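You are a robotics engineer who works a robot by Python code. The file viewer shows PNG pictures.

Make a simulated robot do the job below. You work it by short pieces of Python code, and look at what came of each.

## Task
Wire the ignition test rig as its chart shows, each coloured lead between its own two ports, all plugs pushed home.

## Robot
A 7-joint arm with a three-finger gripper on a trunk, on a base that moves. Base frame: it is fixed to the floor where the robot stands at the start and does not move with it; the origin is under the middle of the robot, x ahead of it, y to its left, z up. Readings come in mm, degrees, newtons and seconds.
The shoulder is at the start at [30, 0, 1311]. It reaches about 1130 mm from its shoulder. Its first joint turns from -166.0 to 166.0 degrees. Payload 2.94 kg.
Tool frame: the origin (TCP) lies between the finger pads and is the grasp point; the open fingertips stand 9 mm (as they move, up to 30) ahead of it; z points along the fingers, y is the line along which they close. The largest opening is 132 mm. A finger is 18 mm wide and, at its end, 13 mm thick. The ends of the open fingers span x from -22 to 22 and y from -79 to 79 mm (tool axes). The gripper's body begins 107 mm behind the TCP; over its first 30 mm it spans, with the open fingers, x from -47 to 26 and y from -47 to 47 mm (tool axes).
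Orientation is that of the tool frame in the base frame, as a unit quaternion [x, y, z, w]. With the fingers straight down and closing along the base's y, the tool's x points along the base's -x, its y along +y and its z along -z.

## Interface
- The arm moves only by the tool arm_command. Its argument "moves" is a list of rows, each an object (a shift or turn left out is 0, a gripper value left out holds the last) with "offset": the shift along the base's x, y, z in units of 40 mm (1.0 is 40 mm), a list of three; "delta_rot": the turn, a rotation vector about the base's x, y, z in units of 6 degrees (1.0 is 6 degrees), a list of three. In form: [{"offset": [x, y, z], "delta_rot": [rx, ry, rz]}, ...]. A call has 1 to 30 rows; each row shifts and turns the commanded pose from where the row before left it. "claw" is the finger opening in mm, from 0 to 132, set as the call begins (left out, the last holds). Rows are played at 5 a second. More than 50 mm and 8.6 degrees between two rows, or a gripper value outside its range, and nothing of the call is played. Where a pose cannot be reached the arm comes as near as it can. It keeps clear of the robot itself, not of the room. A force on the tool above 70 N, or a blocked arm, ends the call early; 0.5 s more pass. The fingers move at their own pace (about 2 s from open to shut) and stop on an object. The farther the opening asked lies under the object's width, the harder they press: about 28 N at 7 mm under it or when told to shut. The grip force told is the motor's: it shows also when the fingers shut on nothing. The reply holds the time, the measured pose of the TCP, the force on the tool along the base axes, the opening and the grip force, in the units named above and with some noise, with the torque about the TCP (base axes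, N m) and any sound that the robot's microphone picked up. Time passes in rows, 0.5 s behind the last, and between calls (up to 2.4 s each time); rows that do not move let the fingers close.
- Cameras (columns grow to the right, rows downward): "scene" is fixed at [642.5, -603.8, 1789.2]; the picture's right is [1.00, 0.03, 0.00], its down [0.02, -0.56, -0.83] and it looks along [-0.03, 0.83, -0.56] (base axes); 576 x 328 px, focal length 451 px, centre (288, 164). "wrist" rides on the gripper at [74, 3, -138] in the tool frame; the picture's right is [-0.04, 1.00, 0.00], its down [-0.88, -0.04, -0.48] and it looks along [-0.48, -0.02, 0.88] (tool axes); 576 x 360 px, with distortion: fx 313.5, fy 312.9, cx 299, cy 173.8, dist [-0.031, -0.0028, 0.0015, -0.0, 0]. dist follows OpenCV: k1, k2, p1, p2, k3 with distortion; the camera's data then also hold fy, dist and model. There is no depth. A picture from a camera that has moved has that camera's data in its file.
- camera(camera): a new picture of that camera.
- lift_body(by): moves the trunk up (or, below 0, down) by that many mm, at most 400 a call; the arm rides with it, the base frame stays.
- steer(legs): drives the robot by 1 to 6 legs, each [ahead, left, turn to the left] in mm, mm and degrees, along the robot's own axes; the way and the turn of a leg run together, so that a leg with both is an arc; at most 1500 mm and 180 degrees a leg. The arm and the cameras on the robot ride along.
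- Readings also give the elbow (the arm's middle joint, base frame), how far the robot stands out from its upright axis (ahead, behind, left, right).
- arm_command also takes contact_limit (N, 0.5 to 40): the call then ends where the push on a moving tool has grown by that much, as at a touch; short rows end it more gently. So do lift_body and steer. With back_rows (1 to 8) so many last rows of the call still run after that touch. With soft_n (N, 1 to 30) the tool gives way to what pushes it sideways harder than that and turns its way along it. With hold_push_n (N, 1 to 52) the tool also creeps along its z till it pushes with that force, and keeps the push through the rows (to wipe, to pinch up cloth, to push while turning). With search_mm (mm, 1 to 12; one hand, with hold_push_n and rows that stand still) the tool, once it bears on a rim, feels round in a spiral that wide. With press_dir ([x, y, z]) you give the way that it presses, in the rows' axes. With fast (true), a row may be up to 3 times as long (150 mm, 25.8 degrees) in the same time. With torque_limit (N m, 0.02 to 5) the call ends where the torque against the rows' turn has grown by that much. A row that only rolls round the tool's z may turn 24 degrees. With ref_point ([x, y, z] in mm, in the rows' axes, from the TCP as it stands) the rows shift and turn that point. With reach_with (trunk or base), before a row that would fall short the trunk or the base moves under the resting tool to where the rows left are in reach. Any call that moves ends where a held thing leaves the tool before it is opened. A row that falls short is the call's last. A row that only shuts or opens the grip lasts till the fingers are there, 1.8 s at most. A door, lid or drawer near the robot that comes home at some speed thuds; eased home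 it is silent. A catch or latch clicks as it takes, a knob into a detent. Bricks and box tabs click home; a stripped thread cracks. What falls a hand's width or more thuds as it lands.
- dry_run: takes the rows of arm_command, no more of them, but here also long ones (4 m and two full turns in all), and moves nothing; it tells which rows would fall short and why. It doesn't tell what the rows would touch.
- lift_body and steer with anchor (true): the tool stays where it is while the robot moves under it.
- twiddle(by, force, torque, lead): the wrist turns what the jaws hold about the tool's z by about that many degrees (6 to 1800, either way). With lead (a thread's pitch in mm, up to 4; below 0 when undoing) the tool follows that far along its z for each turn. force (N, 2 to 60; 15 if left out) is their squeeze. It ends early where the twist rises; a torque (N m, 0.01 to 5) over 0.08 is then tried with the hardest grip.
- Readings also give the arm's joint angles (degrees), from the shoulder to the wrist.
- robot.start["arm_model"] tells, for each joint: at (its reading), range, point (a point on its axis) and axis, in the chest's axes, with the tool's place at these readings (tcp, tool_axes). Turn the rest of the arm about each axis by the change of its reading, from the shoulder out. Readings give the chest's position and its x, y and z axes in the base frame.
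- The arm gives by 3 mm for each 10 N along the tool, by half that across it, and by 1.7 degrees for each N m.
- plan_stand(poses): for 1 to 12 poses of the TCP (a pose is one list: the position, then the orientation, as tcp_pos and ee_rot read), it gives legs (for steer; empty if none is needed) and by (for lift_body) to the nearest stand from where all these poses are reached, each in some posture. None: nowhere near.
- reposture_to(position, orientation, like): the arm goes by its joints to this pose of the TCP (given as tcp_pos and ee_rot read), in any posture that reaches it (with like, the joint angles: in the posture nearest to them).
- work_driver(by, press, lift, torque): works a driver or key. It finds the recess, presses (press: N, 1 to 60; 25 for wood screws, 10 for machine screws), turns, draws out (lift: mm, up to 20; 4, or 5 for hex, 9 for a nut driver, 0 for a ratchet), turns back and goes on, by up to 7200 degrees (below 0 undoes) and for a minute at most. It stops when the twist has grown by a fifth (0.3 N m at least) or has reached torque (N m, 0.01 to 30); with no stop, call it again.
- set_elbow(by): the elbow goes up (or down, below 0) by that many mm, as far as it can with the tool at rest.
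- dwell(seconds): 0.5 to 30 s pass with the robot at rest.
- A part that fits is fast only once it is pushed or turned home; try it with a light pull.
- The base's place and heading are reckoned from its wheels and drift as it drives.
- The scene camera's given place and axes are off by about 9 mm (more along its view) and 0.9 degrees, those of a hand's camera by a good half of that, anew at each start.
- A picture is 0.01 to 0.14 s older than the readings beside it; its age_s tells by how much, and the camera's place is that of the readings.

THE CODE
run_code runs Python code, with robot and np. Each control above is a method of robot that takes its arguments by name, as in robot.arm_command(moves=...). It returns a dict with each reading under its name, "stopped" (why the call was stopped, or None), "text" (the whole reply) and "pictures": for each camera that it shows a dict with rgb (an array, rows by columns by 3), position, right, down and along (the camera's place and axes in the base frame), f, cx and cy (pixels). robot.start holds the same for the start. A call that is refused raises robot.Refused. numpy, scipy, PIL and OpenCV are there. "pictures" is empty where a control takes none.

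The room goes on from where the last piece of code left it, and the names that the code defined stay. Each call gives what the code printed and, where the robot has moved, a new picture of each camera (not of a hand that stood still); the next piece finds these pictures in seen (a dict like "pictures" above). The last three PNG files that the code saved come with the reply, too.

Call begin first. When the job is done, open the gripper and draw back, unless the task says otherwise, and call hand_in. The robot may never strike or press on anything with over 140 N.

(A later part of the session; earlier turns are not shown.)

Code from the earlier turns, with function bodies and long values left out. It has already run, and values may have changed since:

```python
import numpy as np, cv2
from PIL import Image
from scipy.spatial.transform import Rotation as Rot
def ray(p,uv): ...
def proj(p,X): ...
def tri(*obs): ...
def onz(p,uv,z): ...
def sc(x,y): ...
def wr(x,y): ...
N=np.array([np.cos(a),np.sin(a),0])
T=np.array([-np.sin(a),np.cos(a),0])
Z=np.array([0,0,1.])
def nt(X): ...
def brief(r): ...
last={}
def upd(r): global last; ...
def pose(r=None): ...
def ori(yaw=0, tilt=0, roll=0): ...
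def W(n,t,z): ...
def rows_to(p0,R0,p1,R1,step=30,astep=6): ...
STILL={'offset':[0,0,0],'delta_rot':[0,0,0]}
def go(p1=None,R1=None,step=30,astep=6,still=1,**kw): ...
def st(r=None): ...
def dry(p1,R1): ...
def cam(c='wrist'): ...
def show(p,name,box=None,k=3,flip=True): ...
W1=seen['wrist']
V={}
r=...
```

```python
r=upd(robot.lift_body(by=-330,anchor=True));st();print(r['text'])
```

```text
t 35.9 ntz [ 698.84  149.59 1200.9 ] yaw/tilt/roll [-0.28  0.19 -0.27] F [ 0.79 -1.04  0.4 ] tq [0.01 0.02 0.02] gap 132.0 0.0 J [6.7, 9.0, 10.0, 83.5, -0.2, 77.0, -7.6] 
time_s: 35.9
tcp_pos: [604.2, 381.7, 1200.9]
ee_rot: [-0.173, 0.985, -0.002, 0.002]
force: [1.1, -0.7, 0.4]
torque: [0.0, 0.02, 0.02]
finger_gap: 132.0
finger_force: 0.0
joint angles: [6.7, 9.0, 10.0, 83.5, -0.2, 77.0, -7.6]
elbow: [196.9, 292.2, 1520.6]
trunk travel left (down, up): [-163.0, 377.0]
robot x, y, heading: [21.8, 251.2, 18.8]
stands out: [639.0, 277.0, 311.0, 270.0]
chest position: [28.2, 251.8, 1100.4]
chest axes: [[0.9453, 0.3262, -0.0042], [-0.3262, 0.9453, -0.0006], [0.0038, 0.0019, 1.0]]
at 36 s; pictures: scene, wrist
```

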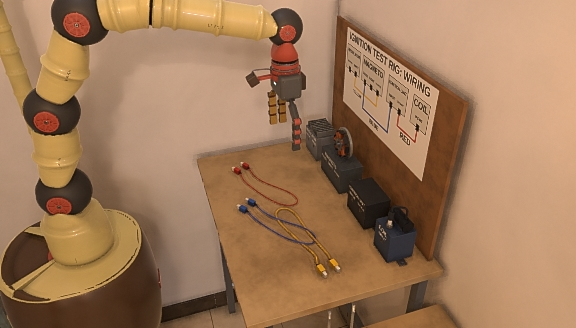

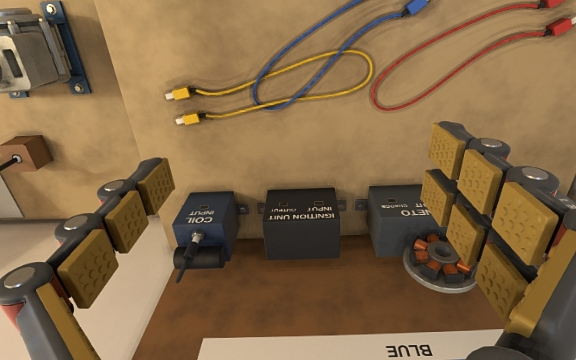

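```python
def go(p1=None,R1=None,step=30,astep=6,still=2,**kw):
    p0,R0=pose()
    p1=p0 if p1 is None else np.array(p1,float); R1=R0 if R1 is None else R1
    rows=rows_to(p0,R0,p1,R1,step,astep)+[STILL]*still
    while rows:
        r=upd(robot.arm_command(moves=rows[:30],**kw)); rows=rows[30:]
        if r['stopped']: print('STOPPED',r['stopped']); break
        if 'out of reach' in r['text']: print(r['text']); raise RuntimeError('short')
    return r
def snap(key):
    r=robot.camera(camera='wrist'); p=r['pictures']['wrist']
    if 'tcp_pos' in r: p['tcp']=np.array(r['tcp_pos']);p['q']=np.array(r['ee_rot'])
    else: p['tcp']=np.array(last['tcp_pos']);p['q']=np.array(last['ee_rot'])
    V[key]=p; return p
r=go(W(730,-10,960),ori(0,0));st();show(snap('y0'),'a.png',k=2.5)
print(robot.camera(camera='wrist').keys())
r=go(W(745,-20,960),ori(-45,0));st();snap('y45')
r=go(W(750,-30,940),ori(-90,0));st();show(snap('y90'),'b.png',k=2.5)
```

```text
t 39.4 ntz [729.49  -9.79 961.3 ] yaw/tilt/roll [ 0.31 -0.18  0.27] F [-0.22 -0.02  0.1 ] tq [ 0.01 -0.01 -0.03] gap 132.0 0.1 J [20.8, 23.3, 20.0, 82.6, 0.4, 54.1, -22.5] 
dict_keys(['stopped', 'text', 'taken', 'pictures'])
t 41.5 ntz [745.77 -20.26 956.4 ] yaw/tilt/roll [-45.27  -0.39   0.15] F [ 0.56 -0.21 -0.4 ] tq [ 0.02 -0.04 -0.02] gap 132.0 0.2 J [21.2, 26.2, 19.4, 79.2, 0.3, 55.2, 22.7] 
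t 43.6 ntz [749.4 -29.8 943. ] yaw/tilt/roll [-89.84   0.1   -0.35] F [-0.29 -1.07 -0.7 ] tq [-0.02 -0.    0.02] gap 132.0 0.0 J [21.6, 27.8, 19.7, 77.9, -0.3, 54.5, 67.2]
at 44 s; pictures: scene, wrist, a.png, b.png
```

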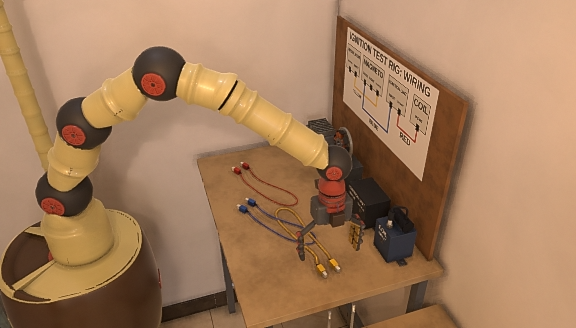

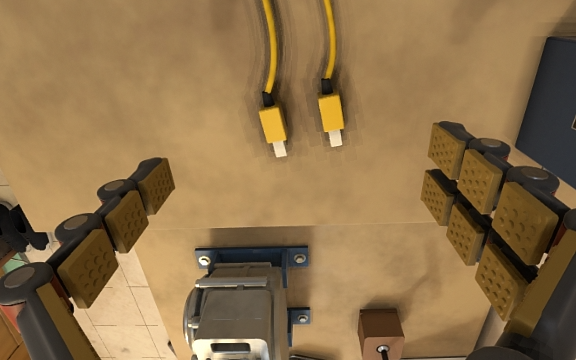

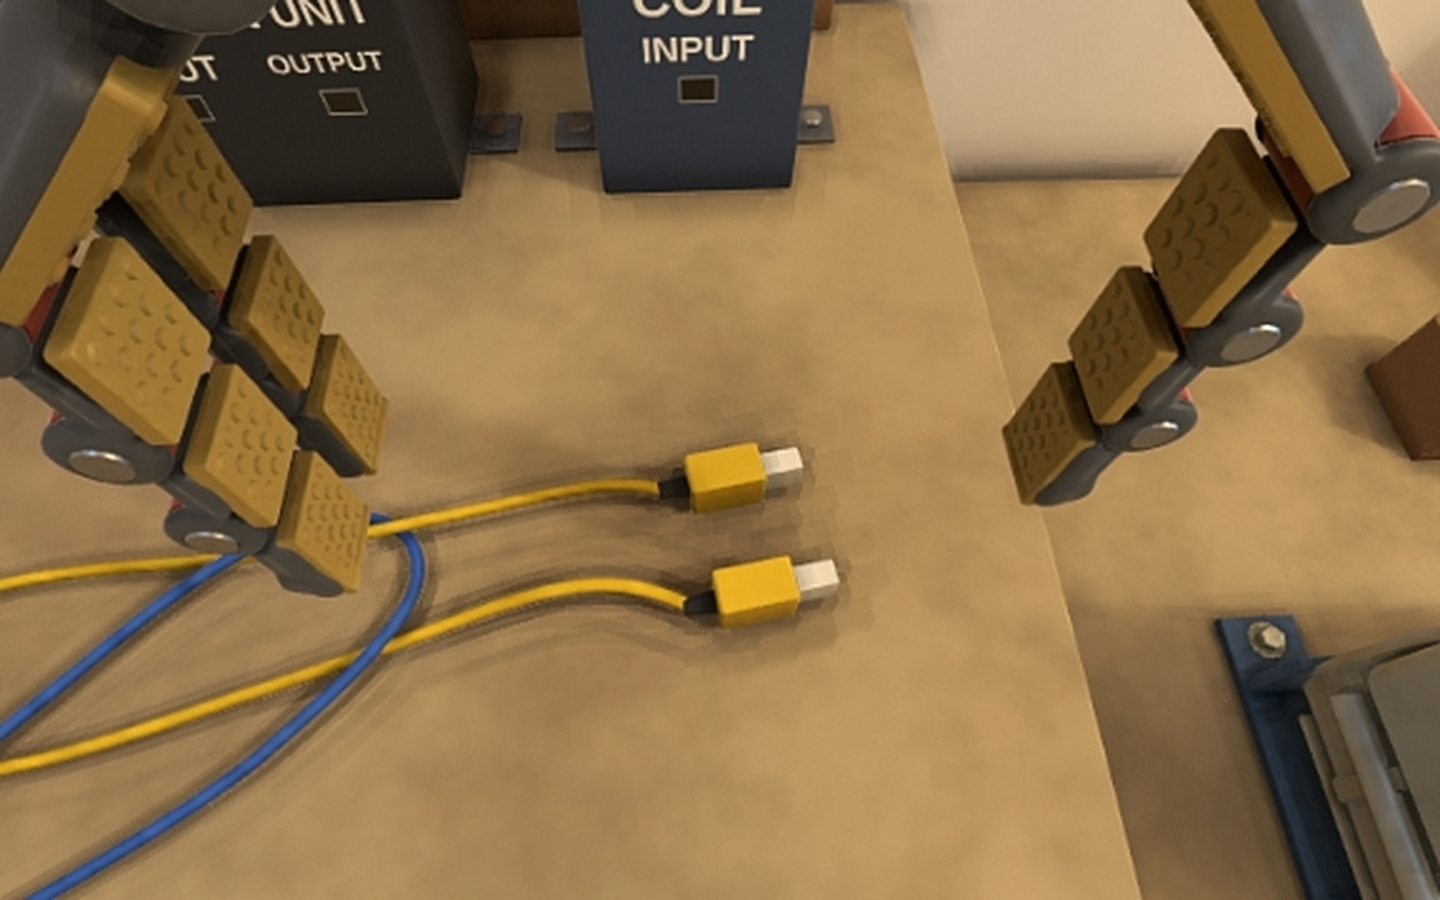

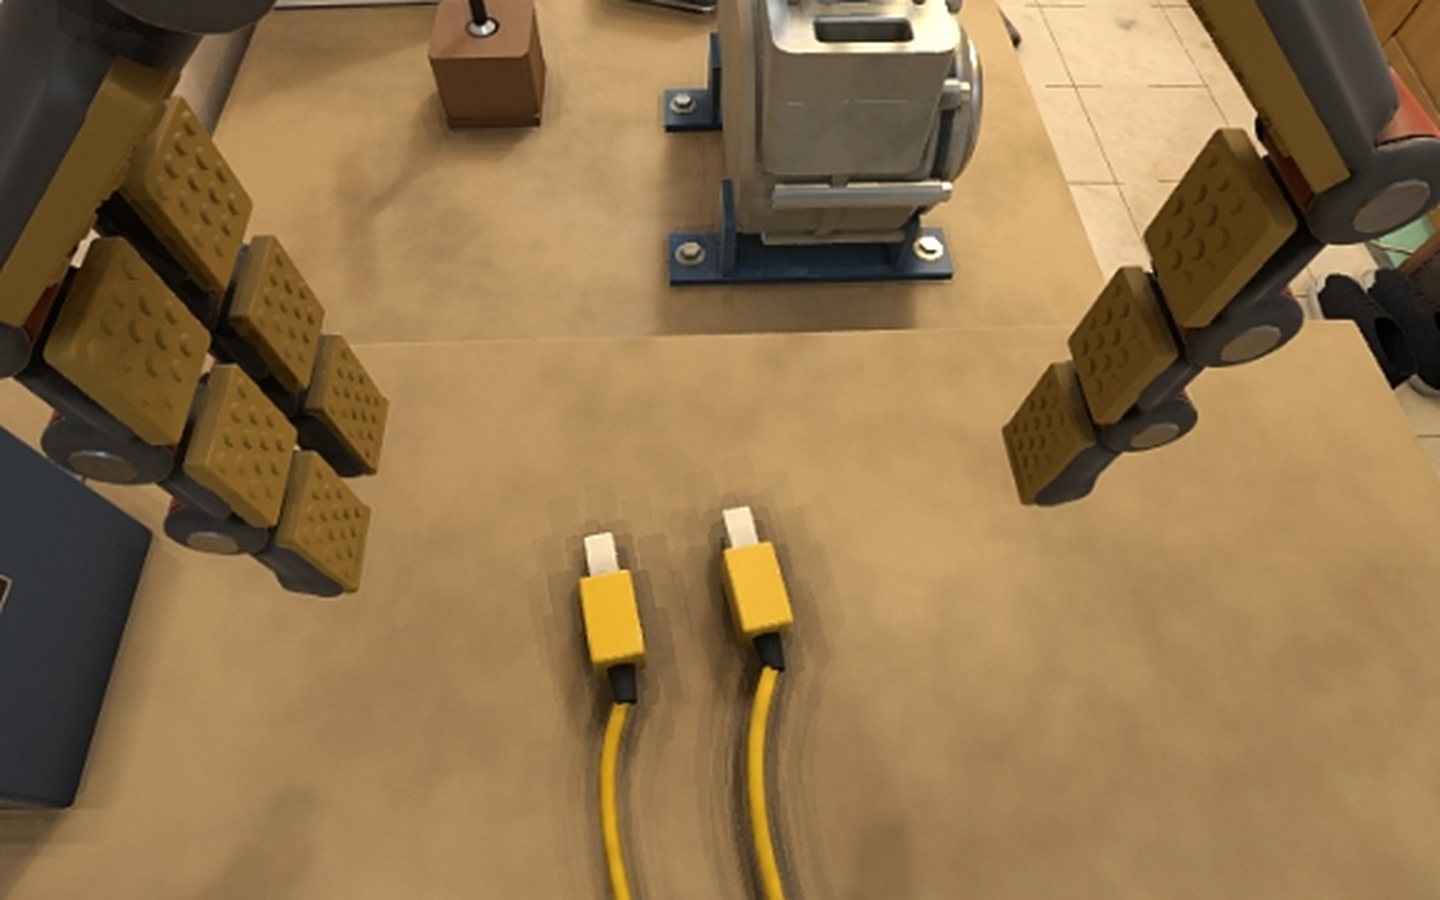

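```python
print(robot.camera(camera='wrist')['text'], robot.camera(camera='wrist')['taken'])
r=go(W(750,-30,1000),ori(-90,0));st()
r=upd(robot.arm_command(moves=[STILL]*10,claw=40));st();show(snap('g40'),'a.png',k=2.5)
r=upd(robot.arm_command(moves=[STILL]*6,claw=15));st();show(snap('g15'),'b.png',k=2.5)
show(cam('scene'),'c.png',box=(280,150,400,290),k=7,flip=False)
for i in range(5):
    r=upd(robot.dwell(seconds=0.5));st()
```

```text
taken 
t 44.9 ntz [749.43 -30.88 999.9 ] yaw/tilt/roll [-89.84   0.28   0.2 ] F [0.58 0.42 0.1 ] tq [ 0.01 -0.07 -0.02] gap 132.0 0.1 J [21.7, 25.1, 17.4, 77.3, -0.2, 59.8, 67.0] 
t 48.2 ntz [749.63 -30.63 999.7 ] yaw/tilt/roll [-89.84   0.28   0.2 ] F [ 0.09 -1.2  -0.3 ] tq [-0.01  0.    0.01] gap 39.5 0.0 J [21.7, 25.0, 17.5, 77.3, 0.0, 59.7, 66.9] 
t 50.2 ntz [749.01 -29.12 999.8 ] yaw/tilt/roll [-89.68   0.19   0.13] F [ 0.27 -0.42 -1.  ] tq [ 0.   -0.04  0.  ] gap 14.9 0.1 J [21.7, 25.1, 17.4, 77.2, 0.0, 59.9, 66.9] 
t 50.7 ntz [749.01 -29.12 999.8 ] yaw/tilt/roll [-89.68   0.19   0.13] F [ 0.02 -0.22 -0.4 ] tq [-0.01 -0.02 -0.02] gap 14.9 0.0 J [21.7, 25.1, 17.4, 77.2, 0.0, 59.9, 66.9] 
t 51.2 ntz [749.01 -29.12 999.8 ] yaw/tilt/roll [-89.68   0.19   0.13] F [ 0.   0.  -0.3] tq [-0.01 -0.04 -0.01] gap 14.9 0.0 J [21.7, 25.1, 17.4, 77.2, 0.0, 59.9, 66.9] 
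t 51.7 ntz [749.01 -29.12 999.8 ] yaw/tilt/roll [-89.68   0.19   0.13] F [-0.34 -0.62  0.4 ] tq [-0.03  0.03  0.02] gap 14.9 0.1 J [21.7, 25.1, 17.4, 77.2, 0.0, 59.9, 66.9] 
t 52.2 ntz [749.01 -29.12 999.8 ] yaw/tilt/roll [-89.68   0.19   0.13] F [ 0.37  0.72 -0.1 ] tq [0.   0.   0.03] gap 14.9 0.2 J [21.7, 25.1, 17.4, 77.2, 0.0, 59.9, 66.9] 
t 52.8 ntz [749.01 -29.12 999.8 ] yaw/tilt/roll [-89.68   0.19   0.13] F [ 0.06 -0.13  0.4 ] tq [0.   0.01 0.  ] gap 14.9 0.0 J [21.7, 25.1, 17.4, 77.2, 0.0, 59.9, 66.9]
at 53 s; pictures: scene, wrist, a.png, b.png, c.png
```

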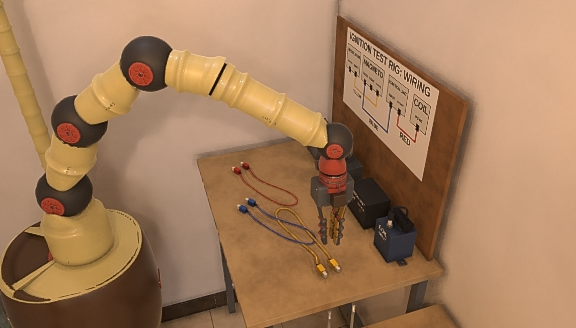

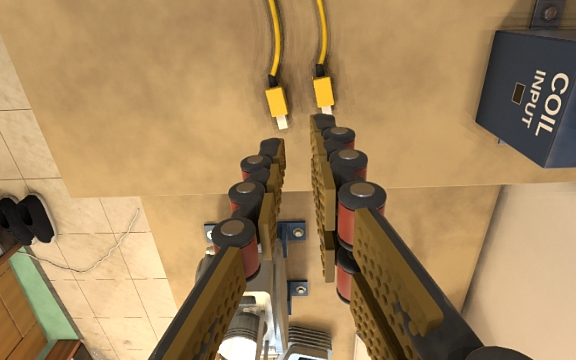

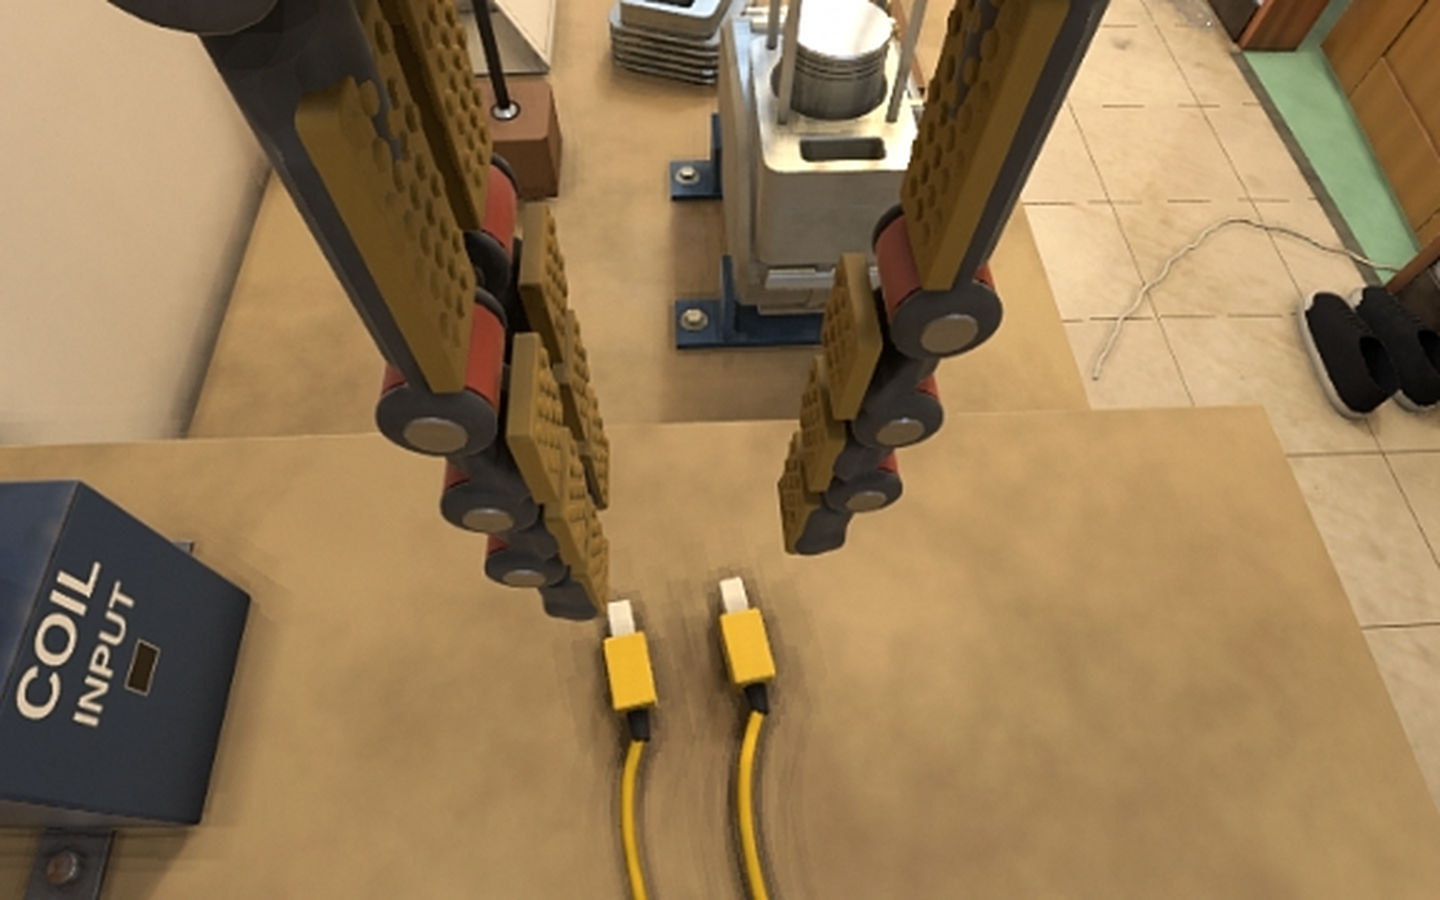

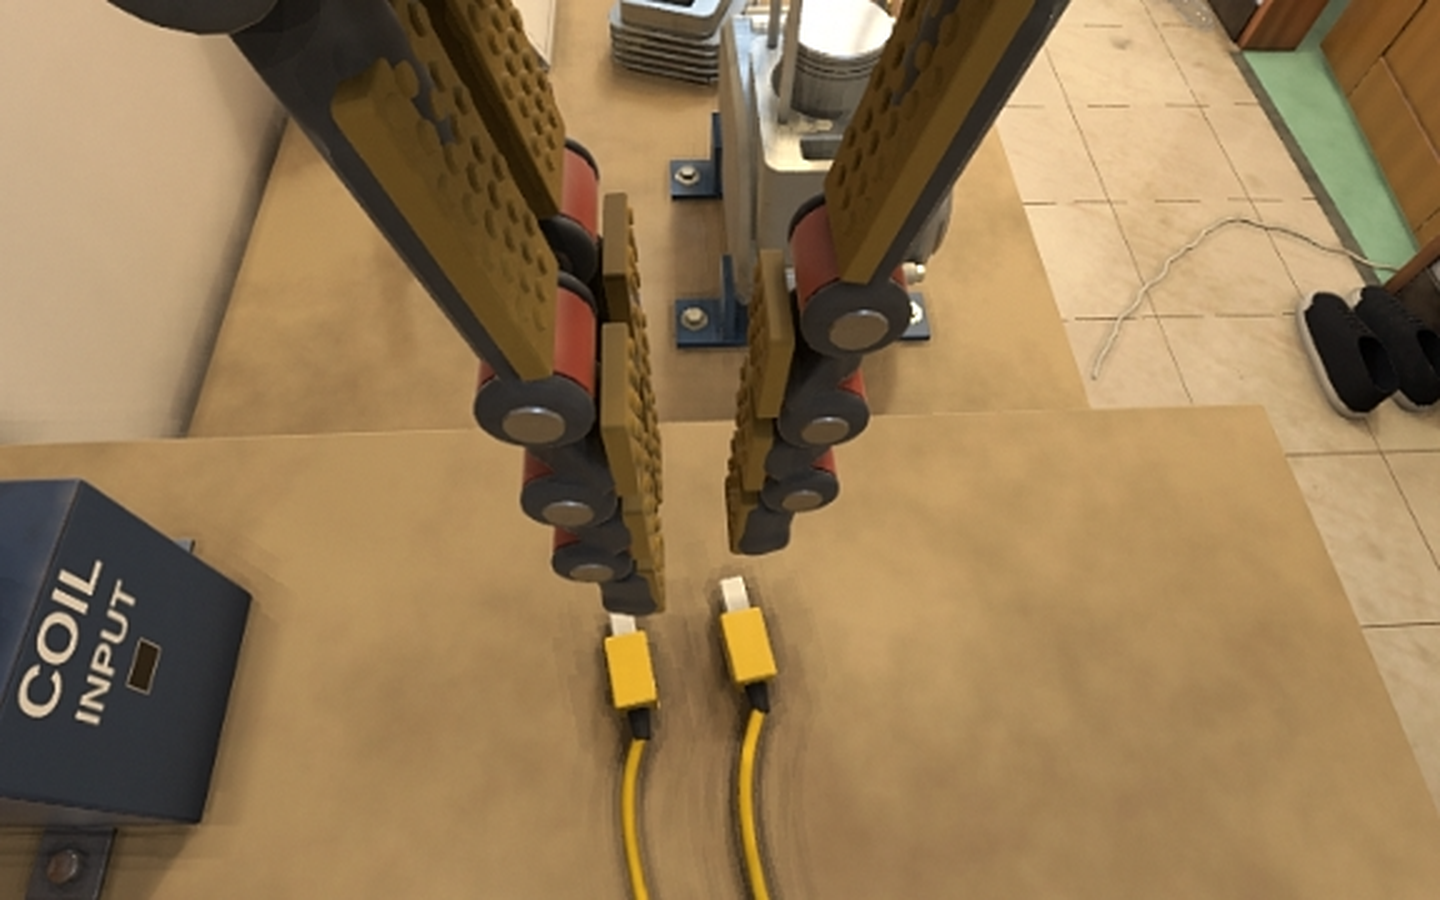

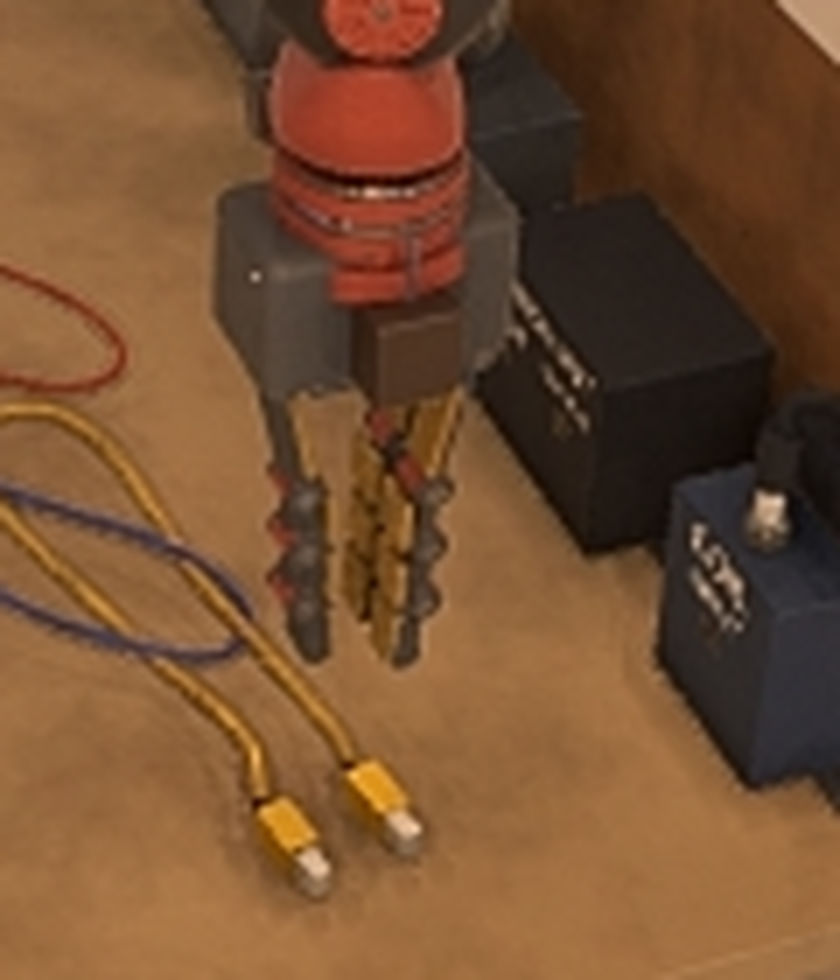

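```python
L=[];ims=[]
for i in range(8):
    r=upd(robot.arm_command(moves=[STILL]));st();p,R=pose();L.append(p)
    if i in(0,7):
        q=cam();ims.append(q['rgb']);print(q['position'],q['along'])
L=np.array(L);print(L.std(0))
g=[cv2.cvtColor(i,cv2.COLOR_RGB2GRAY).astype(np.float32)[40:135,240:360] for i in ims]
print(cv2.phaseCorrelate(g[0],g[1]))
print(r['text']); print(r.keys(), list(r['pictures'].keys()))
```

```text
t 53.0 ntz [749.01 -29.12 999.8 ] yaw/tilt/roll [-89.68   0.19   0.13] F [0.42 0.27 0.2 ] tq [-0.01  0.01 -0.03] gap 14.9 0.0 J [21.7, 25.1, 17.4, 77.2, 0.0, 59.9, 66.9] 
[ 690.4  302.2 1138.1] [ 0.15 -0.45 -0.88]
t 53.3 ntz [749.01 -29.12 999.8 ] yaw/tilt/roll [-89.68   0.19   0.13] F [ 0.29  0.21 -0.3 ] tq [-0.03 -0.04  0.  ] gap 14.9 0.0 J [21.7, 25.1, 17.4, 77.2, 0.0, 59.9, 66.9] 
t 53.6 ntz [749.01 -29.12 999.8 ] yaw/tilt/roll [-89.68   0.19   0.13] F [0.28 0.75 0.  ] tq [-0.02 -0.    0.03] gap 14.9 0.0 J [21.7, 25.1, 17.4, 77.2, 0.0, 59.9, 66.9] 
t 53.9 ntz [749.01 -29.12 999.8 ] yaw/tilt/roll [-89.68   0.19   0.13] F [-0.8  -0.13  0.3 ] tq [-0.01  0.03  0.01] gap 14.9 0.1 J [21.7, 25.1, 17.4, 77.2, 0.0, 59.9, 66.9] 
t 54.2 ntz [749.01 -29.12 999.8 ] yaw/tilt/roll [-89.68   0.19   0.13] F [-0.39 -0.18 -0.2 ] tq [-0.01 -0.02  0.04] gap 14.9 0.0 J [21.7, 25.1, 17.4, 77.2, 0.0, 59.9, 66.9] 
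t 54.5 ntz [749.01 -29.12 999.8 ] yaw/tilt/roll [-89.68   0.19   0.13] F [0.07 0.19 0.5 ] tq [0.01 0.03 0.  ] gap 14.9 0.1 J [21.7, 25.1, 17.4, 77.2, 0.0, 59.9, 66.9] 
t 54.8 ntz [749.01 -29.12 999.8 ] yaw/tilt/roll [-89.68   0.19   0.13] F [ 0.17 -0.7  -0.1 ] tq [0. 0. 0.] gap 14.9 0.0 J [21.7, 25.1, 17.4, 77.2, 0.0, 59.9, 66.9] 
t 55.1 ntz [749.01 -29.12 999.8 ] yaw/tilt/roll [-89.68   0.19   0.13] F [ 0.41 -0.04 -0.5 ] tq [ 0.01 -0.01  0.  ] gap 14.9 0.0 J [21.7, 25.1, 17.4, 77.2, 0.0, 59.9, 66.9] 
[ 690.3  302.2 1138.1] [ 0.15 -0.45 -0.88]
[0. 0. 0.]
((0.01725841722167587, 0.03825585403062348), 0.9828419402241707)
time_s: 55.1
tcp_pos: [713.0, 231.3, 999.8]
ee_rot: [0.57, 0.822, 0.0, 0.002]
force: [0.4, 0.1, -0.5]
mean force: [0.07, -0.28, 0.31]
torque: [0.01, -0.01, 0.0]
finger_gap: 14.9
finger_force: 0.0
joint angles: [21.7, 25.1, 17.4, 77.2, 0.0, 59.9, 66.9]
elbow: [329.8, 248.8, 1443.3]
joints allow a turn about the tool's z of: [100.0, -240.0]
trunk travel left (down, up): [-163.0, 377.0]
robot x, y, heading: [21.8, 251.2, 18.8]
stands out: [706.0, 277.0, 309.0, 300.0]
chest position: [29.1, 251.7, 1100.8]
chest axes: [[0.9453, 0.3262, -0.0052], [-0.3262, 0.9453, 0.0009], [0.0052, 0.0009, 1.0]]
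dict_keys(['stopped', 'text', 'time_s', 'tcp_pos', 'ee_rot', 'force', 'mean force', 'torque', 'finger_gap', 'finger_force', 'joint angles', 'elbow', "joints allow a turn about the tool's z of", 'trunk travel left (down, up)', 'robot x, y, heading', 'stands out', 'chest position', 'chest axes', 'pictures']) []
at 55 s; pictures: scene, wrist
```

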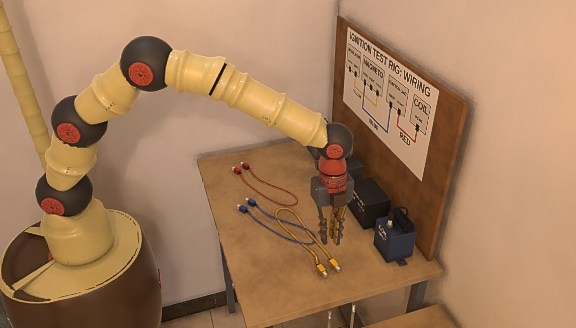

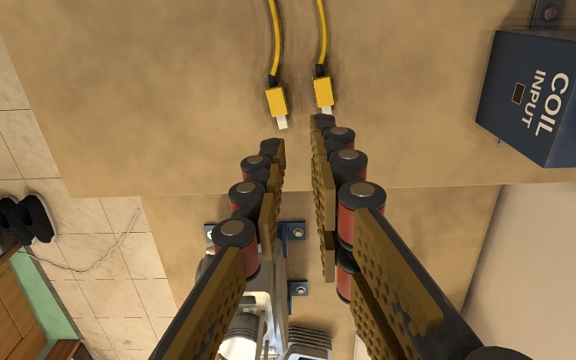

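```python
for k in ['g40','g15','y0','y90']:
    p=V[k];R=Rot.from_quat(p['q']);print(k,R.inv().apply(p['position']-p['tcp']),R.inv().apply(p['along']).round(4).tolist(),R.inv().apply(p['right']).round(4).tolist())
CMD=[W(749.4,-30,999.8),ori(-89.8,0.2,0.15)]
RES=[]
def sync():
    p,R=pose();CMD[0]=p;CMD[1]=R;RES.clear()
def go(p1=None,R1=None,step=30,astep=6,still=2,**kw):
    p0,R0=CMD
    p1=p0 if p1 is None else np.array(p1,float); R1=R0 if R1 is None else R1
    rows=rows_to(p0,R0,p1,R1,step,astep)+[STILL]*still
    while rows:
        r=upd(robot.arm_command(moves=rows[:30],**kw)); rows=rows[30:]
        if r['stopped']: print('STOPPED',r['stopped']); sync(); return r
        if 'out of reach' in r['text']: print(r['text']); sync(); raise RuntimeError('short')
    CMD[0]=p1;CMD[1]=R1
    p,R=pose();RES.append(np.r_[nt(p-p1),nt(np.degrees((R*R1.inv()).as_rotvec()))])
    return r
def snap(key):
    p=cam(); p['tcp']=np.array(last['tcp_pos']);p['q']=np.array(last['ee_rot']);p['cmd']=(CMD[0].copy(),CMD[1])
    V[key]=p; return p
r=go(W(780,100,1000),ori(0,10),claw=132);st()
poses=[(800,150,960,0,20,0),(860,150,950,0,25,0),(850,150,1000,0,0,0),(820,100,960,35,15,0),(820,200,960,-35,15,0),(840,150,970,0,15,20),(840,150,970,0,15,-20),(850,70,950,0,20,0),(860,0,950,0,20,0),(850,240,950,0,20,0),(860,330,950,0,20,0),(860,410,950,0,20,0),(850,490,950,0,20,0),(820,440,960,30,15,0),(820,400,960,-30,15,0)]
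for i,(n,t,z,y,ti,ro) in enumerate(poses):
    r=go(W(n,t,z),ori(y,ti,ro),still=3);snap('k%d'%i);print(i,RES[-1],r['joint angles'])
```

```text
g40 [  73.51    3.79 -136.95] [-0.4741, -0.0209, 0.8802] [-0.0423, 0.9991, 0.001]
g15 [  72.41    5.06 -136.93] [-0.4747, -0.0223, 0.8798] [-0.0451, 0.999, 0.001]
y0 [  72.83    3.8  -138.85] [-0.474, -0.0192, 0.8803] [-0.0434, 0.9991, -0.0016]
y90 [  73.86    4.7  -137.36] [-0.4762, -0.0207, 0.879] [-0.0433, 0.9991, -0.0001]
t 59.6 ntz [783.99  99.83 998.  ] yaw/tilt/roll [0.15 9.92 0.08] F [-0.32  0.01  0.2 ] tq [ 0.    0.   -0.02] gap 132.1 0.2 J [10.9, 17.6, 21.8, 85.2, 3.1, 45.5, -14.1] 
0 [ 0.91 -0.99  0.   -0.02  0.12 -0.09] [6.7, 14.4, 26.6, 90.4, 5.6, 28.7, -12.2]
1 [ 0.19  2.56 -0.6   0.32  0.31 -0.09] [6.0, 20.2, 26.2, 84.0, 7.5, 24.9, -13.0]
2 [ 3.2  -0.51 -2.4  -0.11  0.02 -0.05] [5.1, 33.6, 14.3, 66.6, 0.0, 65.2, -6.2]
3 [ 1.95 -1.56 -0.8  -0.07  0.19 -0.05] [13.9, 24.0, 22.6, 78.8, 15.9, 45.8, -60.3]
4 [ 2.2   0.21 -1.3   0.11 -0.   -0.03] [-2.3, 20.9, 23.7, 82.4, -13.2, 41.2, 45.3]
5 [ 1.76 -0.03 -0.4   0.03  0.18 -0.08] [13.5, 24.3, 24.0, 76.8, 30.8, 48.7, -31.3]
6 [ 1.83  0.15 -1.4   0.41  0.36 -0.09] [-2.0, 21.2, 25.6, 80.0, -29.7, 41.7, 18.7]
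7 [ 3.21 -0.11 -1.6   0.16 -0.16 -0.04] [13.2, 23.5, 24.2, 80.0, 9.3, 33.0, -21.3]
8 [ 2.66 -0.29 -1.6   0.16 -0.16 -0.04] [18.7, 27.8, 22.6, 74.5, 11.8, 36.4, -28.2]
9 [ 1.5  -1.87 -2.5   0.03 -0.14  0.05] [-2.0, 20.7, 25.5, 83.2, -0.3, 30.2, 1.1]
10 [-1.55  1.15 -1.1   0.03 -0.14  0.05] [-10.5, 22.6, 24.8, 80.5, -5.8, 32.1, 13.7]
11 [ 1.05  0.64 -2.4   0.03 -0.14  0.05] [-17.3, 25.3, 24.0, 77.0, -9.5, 34.4, 23.1]
12 [-0.09  1.56  0.6   0.03 -0.14  0.05] [-24.2, 27.5, 23.3, 73.9, -12.8, 37.0, 32.1]
13 [-1.76  1.09 -1.    0.09  0.03 -0.16] [-17.1, 23.0, 23.4, 79.1, 6.0, 39.7, -18.1]
14 [ 1.75  1.12 -2.4   0.26 -0.24  0.24] [-19.5, 24.2, 23.7, 76.8, -15.5, 45.6, 58.2]
at 91 s; pictures: scene, wrist
```

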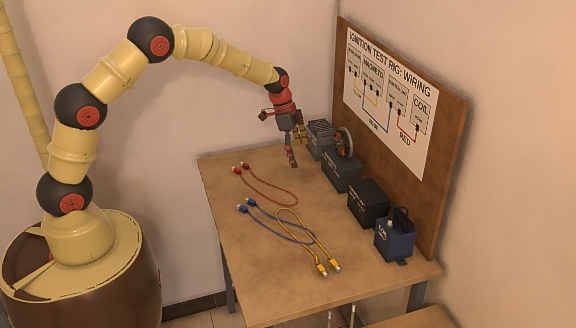

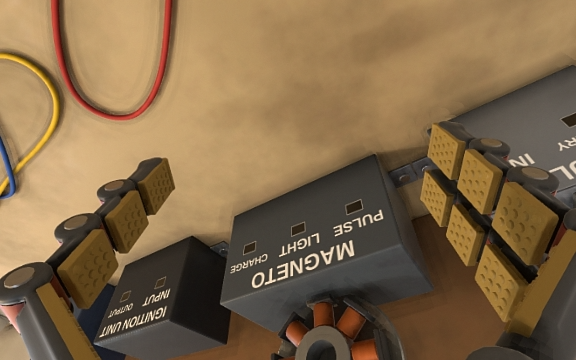

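```python
def camR(p):
    M=np.stack([p['right'],p['down'],p['along']],1);return Rot.from_matrix(M)
ks=[k for k in V if 'tcp' in V[k]]
P=np.array([Rot.from_quat(V[k]['q']).inv().apply(V[k]['position']-V[k]['tcp']) for k in ks])
Rs=Rot.concatenate([Rot.from_quat(V[k]['q']).inv()*camR(V[k]) for k in ks])
CP=P.mean(0);CR=Rs.mean();print(CP,P.std(0),CR.as_matrix(),np.degrees((Rs*CR.inv()).as_rotvec()).std(0))
def toolpose(p):
    R=camR(p)*CR.inv();return np.array(p['position'])-R.apply(CP),R
for k in ks:
    if 'cmd' in V[k]:
        tp,R=toolpose(V[k]);print(k,nt(tp-V[k]['cmd'][0]),nt(np.degrees((R*V[k]['cmd'][1].inv()).as_rotvec())))
def fl(x,y,k=2.5): return (576-x/k-0.5,360-y/k-0.5)
print(nt(tri((V['a'],fl(984,488)),(V['b'],fl(559,520)))[0]),nt(tri((V['a'],fl(1277,473)),(V['b'],fl(863,509)))[0]),nt(tri((V['c'],fl(617,516)),(V['b'],fl(1199,495)))[0]),nt(tri((V['c'],fl(1169,494)),(V['y0'],fl(698,90)))[0]),nt(tri((V['a'],fl(529,506)),(V['b'],fl(110,535)))[0]))
print(nt(tri((V['c'],fl(1028,604)),(V['y0'],fl(606,192)))[0]),nt(tri((V['a'],fl(890,596)),(V['b'],fl(502,626)))[0]))
```

```text
[  72.91    3.43 -137.87] [0.75 0.88 0.85] [[-0.04 -0.88 -0.48]
 [ 1.   -0.04 -0.02]
 [ 0.   -0.48  0.88]] [0.09 0.06 0.06]
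k0 [ 1.52 -0.62  1.12] [-0.09  0.08 -0.14]
k1 [ 1.09  1.92 -0.79] [ 0.21  0.29 -0.23]
k2 [ 2.69 -1.26 -1.82] [-0.1   0.04  0.02]
k3 [ 2.16 -1.73 -0.58] [-0.09  0.12 -0.09]
k4 [ 2.89  0.06 -1.03] [ 0.01  0.15 -0.06]
k5 [ 1.31  0.96 -1.12] [-0.02  0.18 -0.12]
k6 [ 1.16 -0.28 -2.16] [ 0.22  0.36 -0.01]
k7 [ 1.15 -0.2  -0.59] [ 0.25 -0.07  0.  ]
k8 [ 2.75  0.85 -1.03] [ 0.22 -0.1  -0.03]
k9 [ 1.77 -3.03 -2.15] [ 0.08 -0.19  0.07]
k10 [ 0.07  0.31 -0.14] [ 0.05 -0.14  0.04]
k11 [ 0.28  0.48 -1.6 ] [ 0.18 -0.06  0.01]
k12 [ 0.64  0.6  -0.62] [ 0.07 -0.1   0.07]
k13 [-1.36  0.33 -0.39] [0.19 0.09 0.  ]
k14 [ 0.76  0.26 -2.43] [ 0.21 -0.3   0.22]
[913.99 394.8  911.54] [913.34 290.88 912.  ] [914.77 170.41 910.75] [913.36 -18.15 912.4 ] [913.96 548.51 912.27]
[914.71  20.55 864.05] [915.   421.43 863.57]
at 91 s; pictures: none, as the robot has not moved
```

```python
from scipy.optimize import least_squares
from scipy import ndimage as ndi
PORT0={'bat':548.5,'rin':495,'pulse':394.8,'light':343,'charge':290.9,'iin':170.4,'iout':112,'coil':-18.2}
def rect_front(p,t0,z0,n0=914,half=(12,10),res=0.125):
    ts=np.arange(half[0],-half[0]-1e-6,-res);zs=np.arange(half[1],-half[1]-1e-6,-res)
    TT,ZZ=np.meshgrid(ts+t0,zs+z0)
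    X=n0*N+TT.reshape(-1,1)*T+ZZ.reshape(-1,1)*Z
    uv=proj(p,X).astype(np.float32).reshape(*TT.shape,2)
    return cv2.remap(p['rgb'],uv[...,0],uv[...,1],cv2.INTER_CUBIC),uv
FM=np.zeros((360,576),np.uint8)
cv2.fillPoly(FM,[np.array([(0,262),(55,215),(95,180),(135,155),(175,152),(180,195),(150,230),(122,285),(85,320),(105,360),(0,360)]),np.array([(576,170),(530,160),(500,135),(440,116),(425,125),(416,200),(450,265),(485,315),(460,360),(576,360)])],1)
tiles=[];lab=[]
for k in ['a','b','c','d','y0']+['k%d'%i for i in range(15)]:
    for nme,t0 in PORT0.items():
        c=proj(V[k],W(914,t0,911.7))[0]
        if not(15<c[0]<561 and 15<c[1]<345) or (W(914,t0,912)-V[k]['position'])@V[k]['along']<50: continue
        im,uv=rect_front(V[k],t0,911.7)
        if FM[np.clip(uv[...,1].astype(int),0,359),np.clip(uv[...,0].astype(int),0,575)].mean()>0.02: continue
        tiles.append(im.copy());lab.append((k,nme))
def sheet(tiles,lab,cols=8):
    h,w=tiles[0].shape[:2];rows=-(-len(tiles)//cols);S=np.zeros((rows*h,cols*w,3),np.uint8)
    for i,(t,l) in enumerate(zip(tiles,lab)):
        t=t.copy();cv2.putText(t,str(l),(2,12),0,0.45,(255,255,0),1);S[i//cols*h:(i//cols+1)*h,i%cols*w:(i%cols+1)*w]=t
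    return S
Image.fromarray(sheet(tiles,lab)).save('a.png');print(len(tiles))
```

```text
56
at 91 s; pictures: a.png
```

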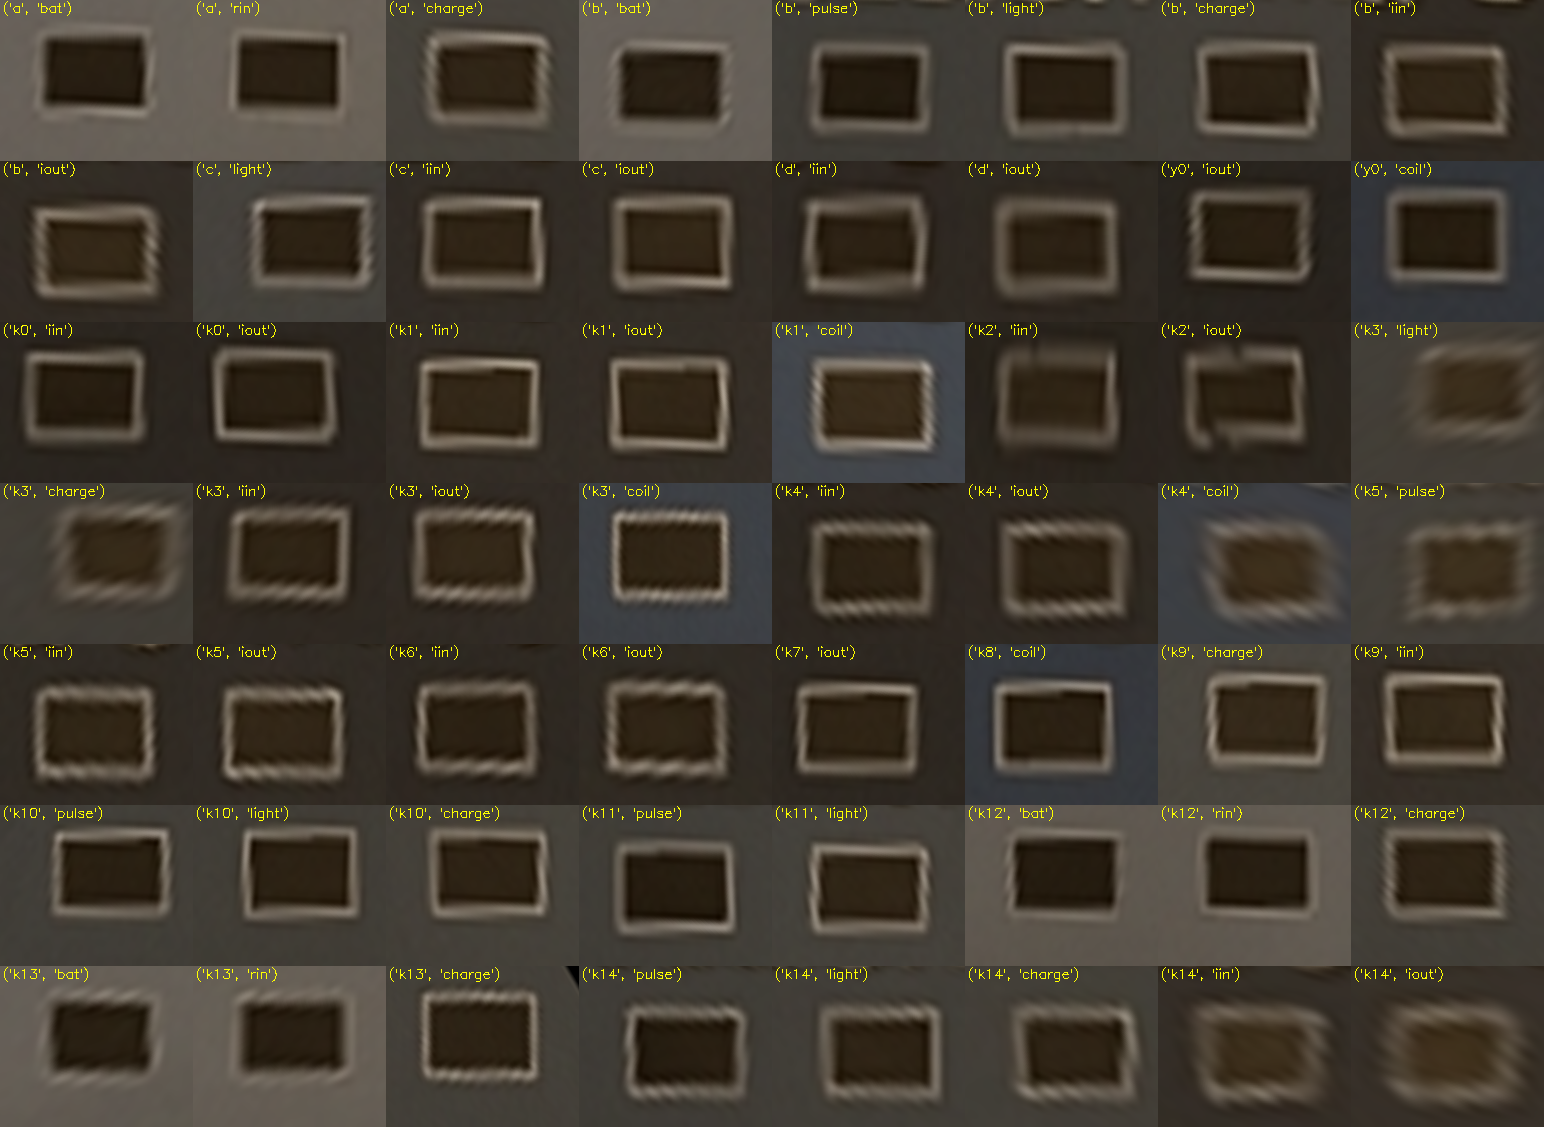

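```python
def rim_template(w=13.7,h=10.3,res=0.125):
    xs=np.arange(-8.5,8.51,res);ys=np.arange(-6.75,6.76,res);X,Y=np.meshgrid(xs,ys)
    d=np.maximum(abs(X)-w/2,abs(Y)-h/2)
    return (np.exp(-d**2/(2*0.5**2))-0.25*(d<-0.5)).astype(np.float32)
TM=rim_template()
def find_port(p,t0,z0,n0=914):
    im,uv=rect_front(p,t0,z0,n0,half=(14,12))
    g=cv2.cvtColor(im,cv2.COLOR_RGB2GRAY).astype(np.float32)
    g=g-cv2.GaussianBlur(g,(0,0),8)
    tm=TM-cv2.GaussianBlur(TM,(0,0),8)
    m=cv2.matchTemplate(g,tm,cv2.TM_CCOEFF_NORMED);j,i=np.unravel_index(m.argmax(),m.shape)
    cj,ci=j+TM.shape[0]//2,i+TM.shape[1]//2
    return uv[cj,ci].astype(float),m.max()
OBS=[]
for k,nme in lab:
    uv,sc_=find_port(V[k],PORT0[nme],911.7)
    if sc_>0.55: OBS.append((k,nme,uv))
print(len(OBS))
def corrected(p,x,dp=np.zeros(6)):
    R=camR(p);pos=np.array(p['position'])+R.apply(x[:3])+dp[:3]
    R2=Rot.from_rotvec(np.radians(dp[3:]))*R*Rot.from_rotvec(np.radians(x[3:6]));M=R2.as_matrix()
    q=dict(p);q.update(position=pos,right=M[:,0],down=M[:,1],along=M[:,2]);return q
names=list(PORT0);vk=sorted(set(o[0] for o in OBS))
def ba(sp=0.01,sr=0.002,src='cam'):
    def base(k):
        p=V[k]
        if src=='tcp' and 'tcp' in p:
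            R=Rot.from_quat(p['q']);M=(R*CR).as_matrix();p=dict(p);p.update(position=p['tcp']+R.apply(CP),right=M[:,0],down=M[:,1],along=M[:,2])
        return p
    def f(x):
        X=x[6:30].reshape(8,3);D=x[30:].reshape(-1,6)
        C={k:corrected(base(k),x[:6],D[i]) for i,k in enumerate(vk)}
        e=[(proj(C[k],W(*X[names.index(n)]))[0]-uv)/0.2 for k,n,uv in OBS]
        return np.r_[np.ravel(e),x[:3]/4,x[3:6]/0.5,(D[:,:3]/sp).ravel(),(D[:,3:]/sr).ravel()]
    x0=np.r_[np.zeros(6),np.ravel([(914,PORT0[n],912) for n in names]),np.zeros(6*len(vk))]
    o=least_squares(f,x0,x_scale='jac');cov=np.linalg.inv(o.jac.T@o.jac)
    print(src,sp,'rms px',np.sqrt((o.fun[:2*len(OBS)]**2).mean())*0.2,'cost',o.cost,'x',o.x[:6],'sd',np.sqrt(np.diag(cov))[:6])
    return o
o1=ba();print(o1.x[6:30].reshape(8,3))
o2=ba(0.6,0.08);print(o2.x[6:30].reshape(8,3));print(o2.x[30:].reshape(-1,6).std(0))
o3=ba(0.6,0.08,'tcp');print(o3.x[30:].reshape(-1,6).std(0))
```

```text
54
cam 0.01 rms px 0.545585884768726 cost 409.818243587883 x [ 1.62 -2.28  1.08 -0.13 -0.05 -0.05] sd [0.18 0.23 0.14 0.04 0.03 0.02]
[[914.29 550.04 909.99]
 [914.26 496.32 910.42]
 [915.11 395.56 908.69]
 [915.68 343.26 908.27]
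 [914.49 291.38 909.88]
 [913.53 172.31 909.89]
 [913.22 114.51 910.12]
 [912.8  -16.23 910.61]]
cam 0.6 rms px 0.07245926745570805 cost 18.90292918625211 x [ 0.43 -1.69  0.45 -0.    0.14  0.06] sd [0.73 0.89 0.81 0.1  0.1  0.07]
[[914.06 549.62 910.3 ]
 [914.08 495.85 910.19]
 [914.53 395.09 909.69]
 [914.16 343.06 909.76]
 [913.91 291.17 909.98]
 [913.58 172.07 909.96]
 [913.32 114.12 910.11]
 [913.3  -17.   909.78]]
[0.33 0.29 0.29 0.03 0.03 0.02]
tcp 0.6 rms px 0.07471752177340524 cost 18.837482258195188 x [-0.24 -2.66  0.98 -0.03  0.26  0.07] sd [0.73 0.9  0.82 0.1  0.1  0.07]
[0.29 0.24 0.35 0.03 0.03 0.03]
at 91 s; pictures: none, as the robot has not moved
```

```python
def fused(p):
    if 'tcp' not in p: return p
    R=Rot.from_quat(p['q']);pos=0.5*(p['tcp']+R.apply(CP)+np.array(p['position']))
    M=Rot.concatenate([R*CR,camR(p)]).mean().as_matrix();q=dict(p);q.update(position=pos,right=M[:,0],down=M[:,1],along=M[:,2]);return q
V0=dict(V)
for k in V: V[k]=fused(V0[k])
o4=ba(0.45,0.06);HX=o4.x[:6];PORT={n:o4.x[6:30].reshape(8,3)[i] for i,n in enumerate(names)};print(PORT)
for k in V: V[k]=corrected(V[k],HX)
CPc=CP+CR.apply(HX[:3]);CRc=CR*Rot.from_rotvec(np.radians(HX[3:]));print(CPc)
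def snap(key):
    p=cam(); p['tcp']=np.array(last['tcp_pos']);p['q']=np.array(last['ee_rot']);p['cmd']=(CMD[0].copy(),CMD[1])
    V0[key]=p;V[key]=corrected(fused(p),HX); return V[key]
def toolpose(p):
    R=camR(p)*CRc.inv();return np.array(p['position'])-R.apply(CPc),R
W1c=corrected(W1,HX)
for n,uv in [('r1',(411,44)),('r2',(417,66)),('b1',(283,33)),('b2',(299,54)),('y1',(123,124)),('y2',(133,143))]: print(n,nt(onz(W1c,uv,875)))
r=go(W(700,450,980),ori(0,0));st()
r=go(W(630,490,930),ori(0,0),still=3);st();show(snap('r0'),'a.png',k=2.5)
r=go(W(600,300,930),ori(0,0),still=3);st();show(snap('b0'),'b.png',k=2.5)
```

```text
cam 0.45 rms px 0.07792725777202478 cost 19.76964642733233 x [ 0.12 -2.21  0.78 -0.02  0.19  0.06] sd [0.59 0.72 0.63 0.08 0.09 0.05]
{'bat': array([914.02, 549.94, 909.75]), 'rin': array([913.98, 496.11, 909.68]), 'pulse': array([914.27, 395.25, 909.2 ]), 'light': array([914.2 , 343.22, 909.04]), 'charge': array([913.93, 291.3 , 909.28]), 'iin': array([913.8 , 172.08, 909.1 ]), 'iout': array([913.58, 114.02, 909.19]), 'coil': array([913.62, -17.34, 908.81])}
[  74.47    3.61 -136.13]
r1 [627.04 496.15 875.  ]
r2 [663.11 509.94 875.  ]
b1 [598.26 286.45 875.  ]
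b2 [632.35 310.37 875.  ]
y1 [733.63 -24.53 875.  ]
y2 [772.59 -17.44 875.  ]
t 93.0 ntz [705.23 449.32 978.5 ] yaw/tilt/roll [ 0.19 -0.23  0.04] F [-1.17  0.   -0.1 ] tq [ 0.02 -0.01  0.03] gap 132.1 0.2 J [-22.5, 16.9, 23.4, 85.2, 0.2, 54.3, 21.0] 
t 94.5 ntz [631.27 489.85 929.2 ] yaw/tilt/roll [ 0.08 -0.23  0.04] F [ 0.47 -0.17  0.1 ] tq [0. 0. 0.] gap 132.1 0.1 J [-29.1, 12.8, 28.2, 93.2, 0.3, 45.7, 27.6] 
t 96.6 ntz [600.89 296.34 929.3 ] yaw/tilt/roll [ 0.19 -0.23  0.04] F [-0.27  0.42 -0.2 ] tq [ 0.03 -0.   -0.01] gap 132.1 0.1 J [-9.4, 2.1, 31.8, 106.1, 0.3, 39.9, 7.8]
at 97 s; pictures: scene, wrist, a.png, b.png
```

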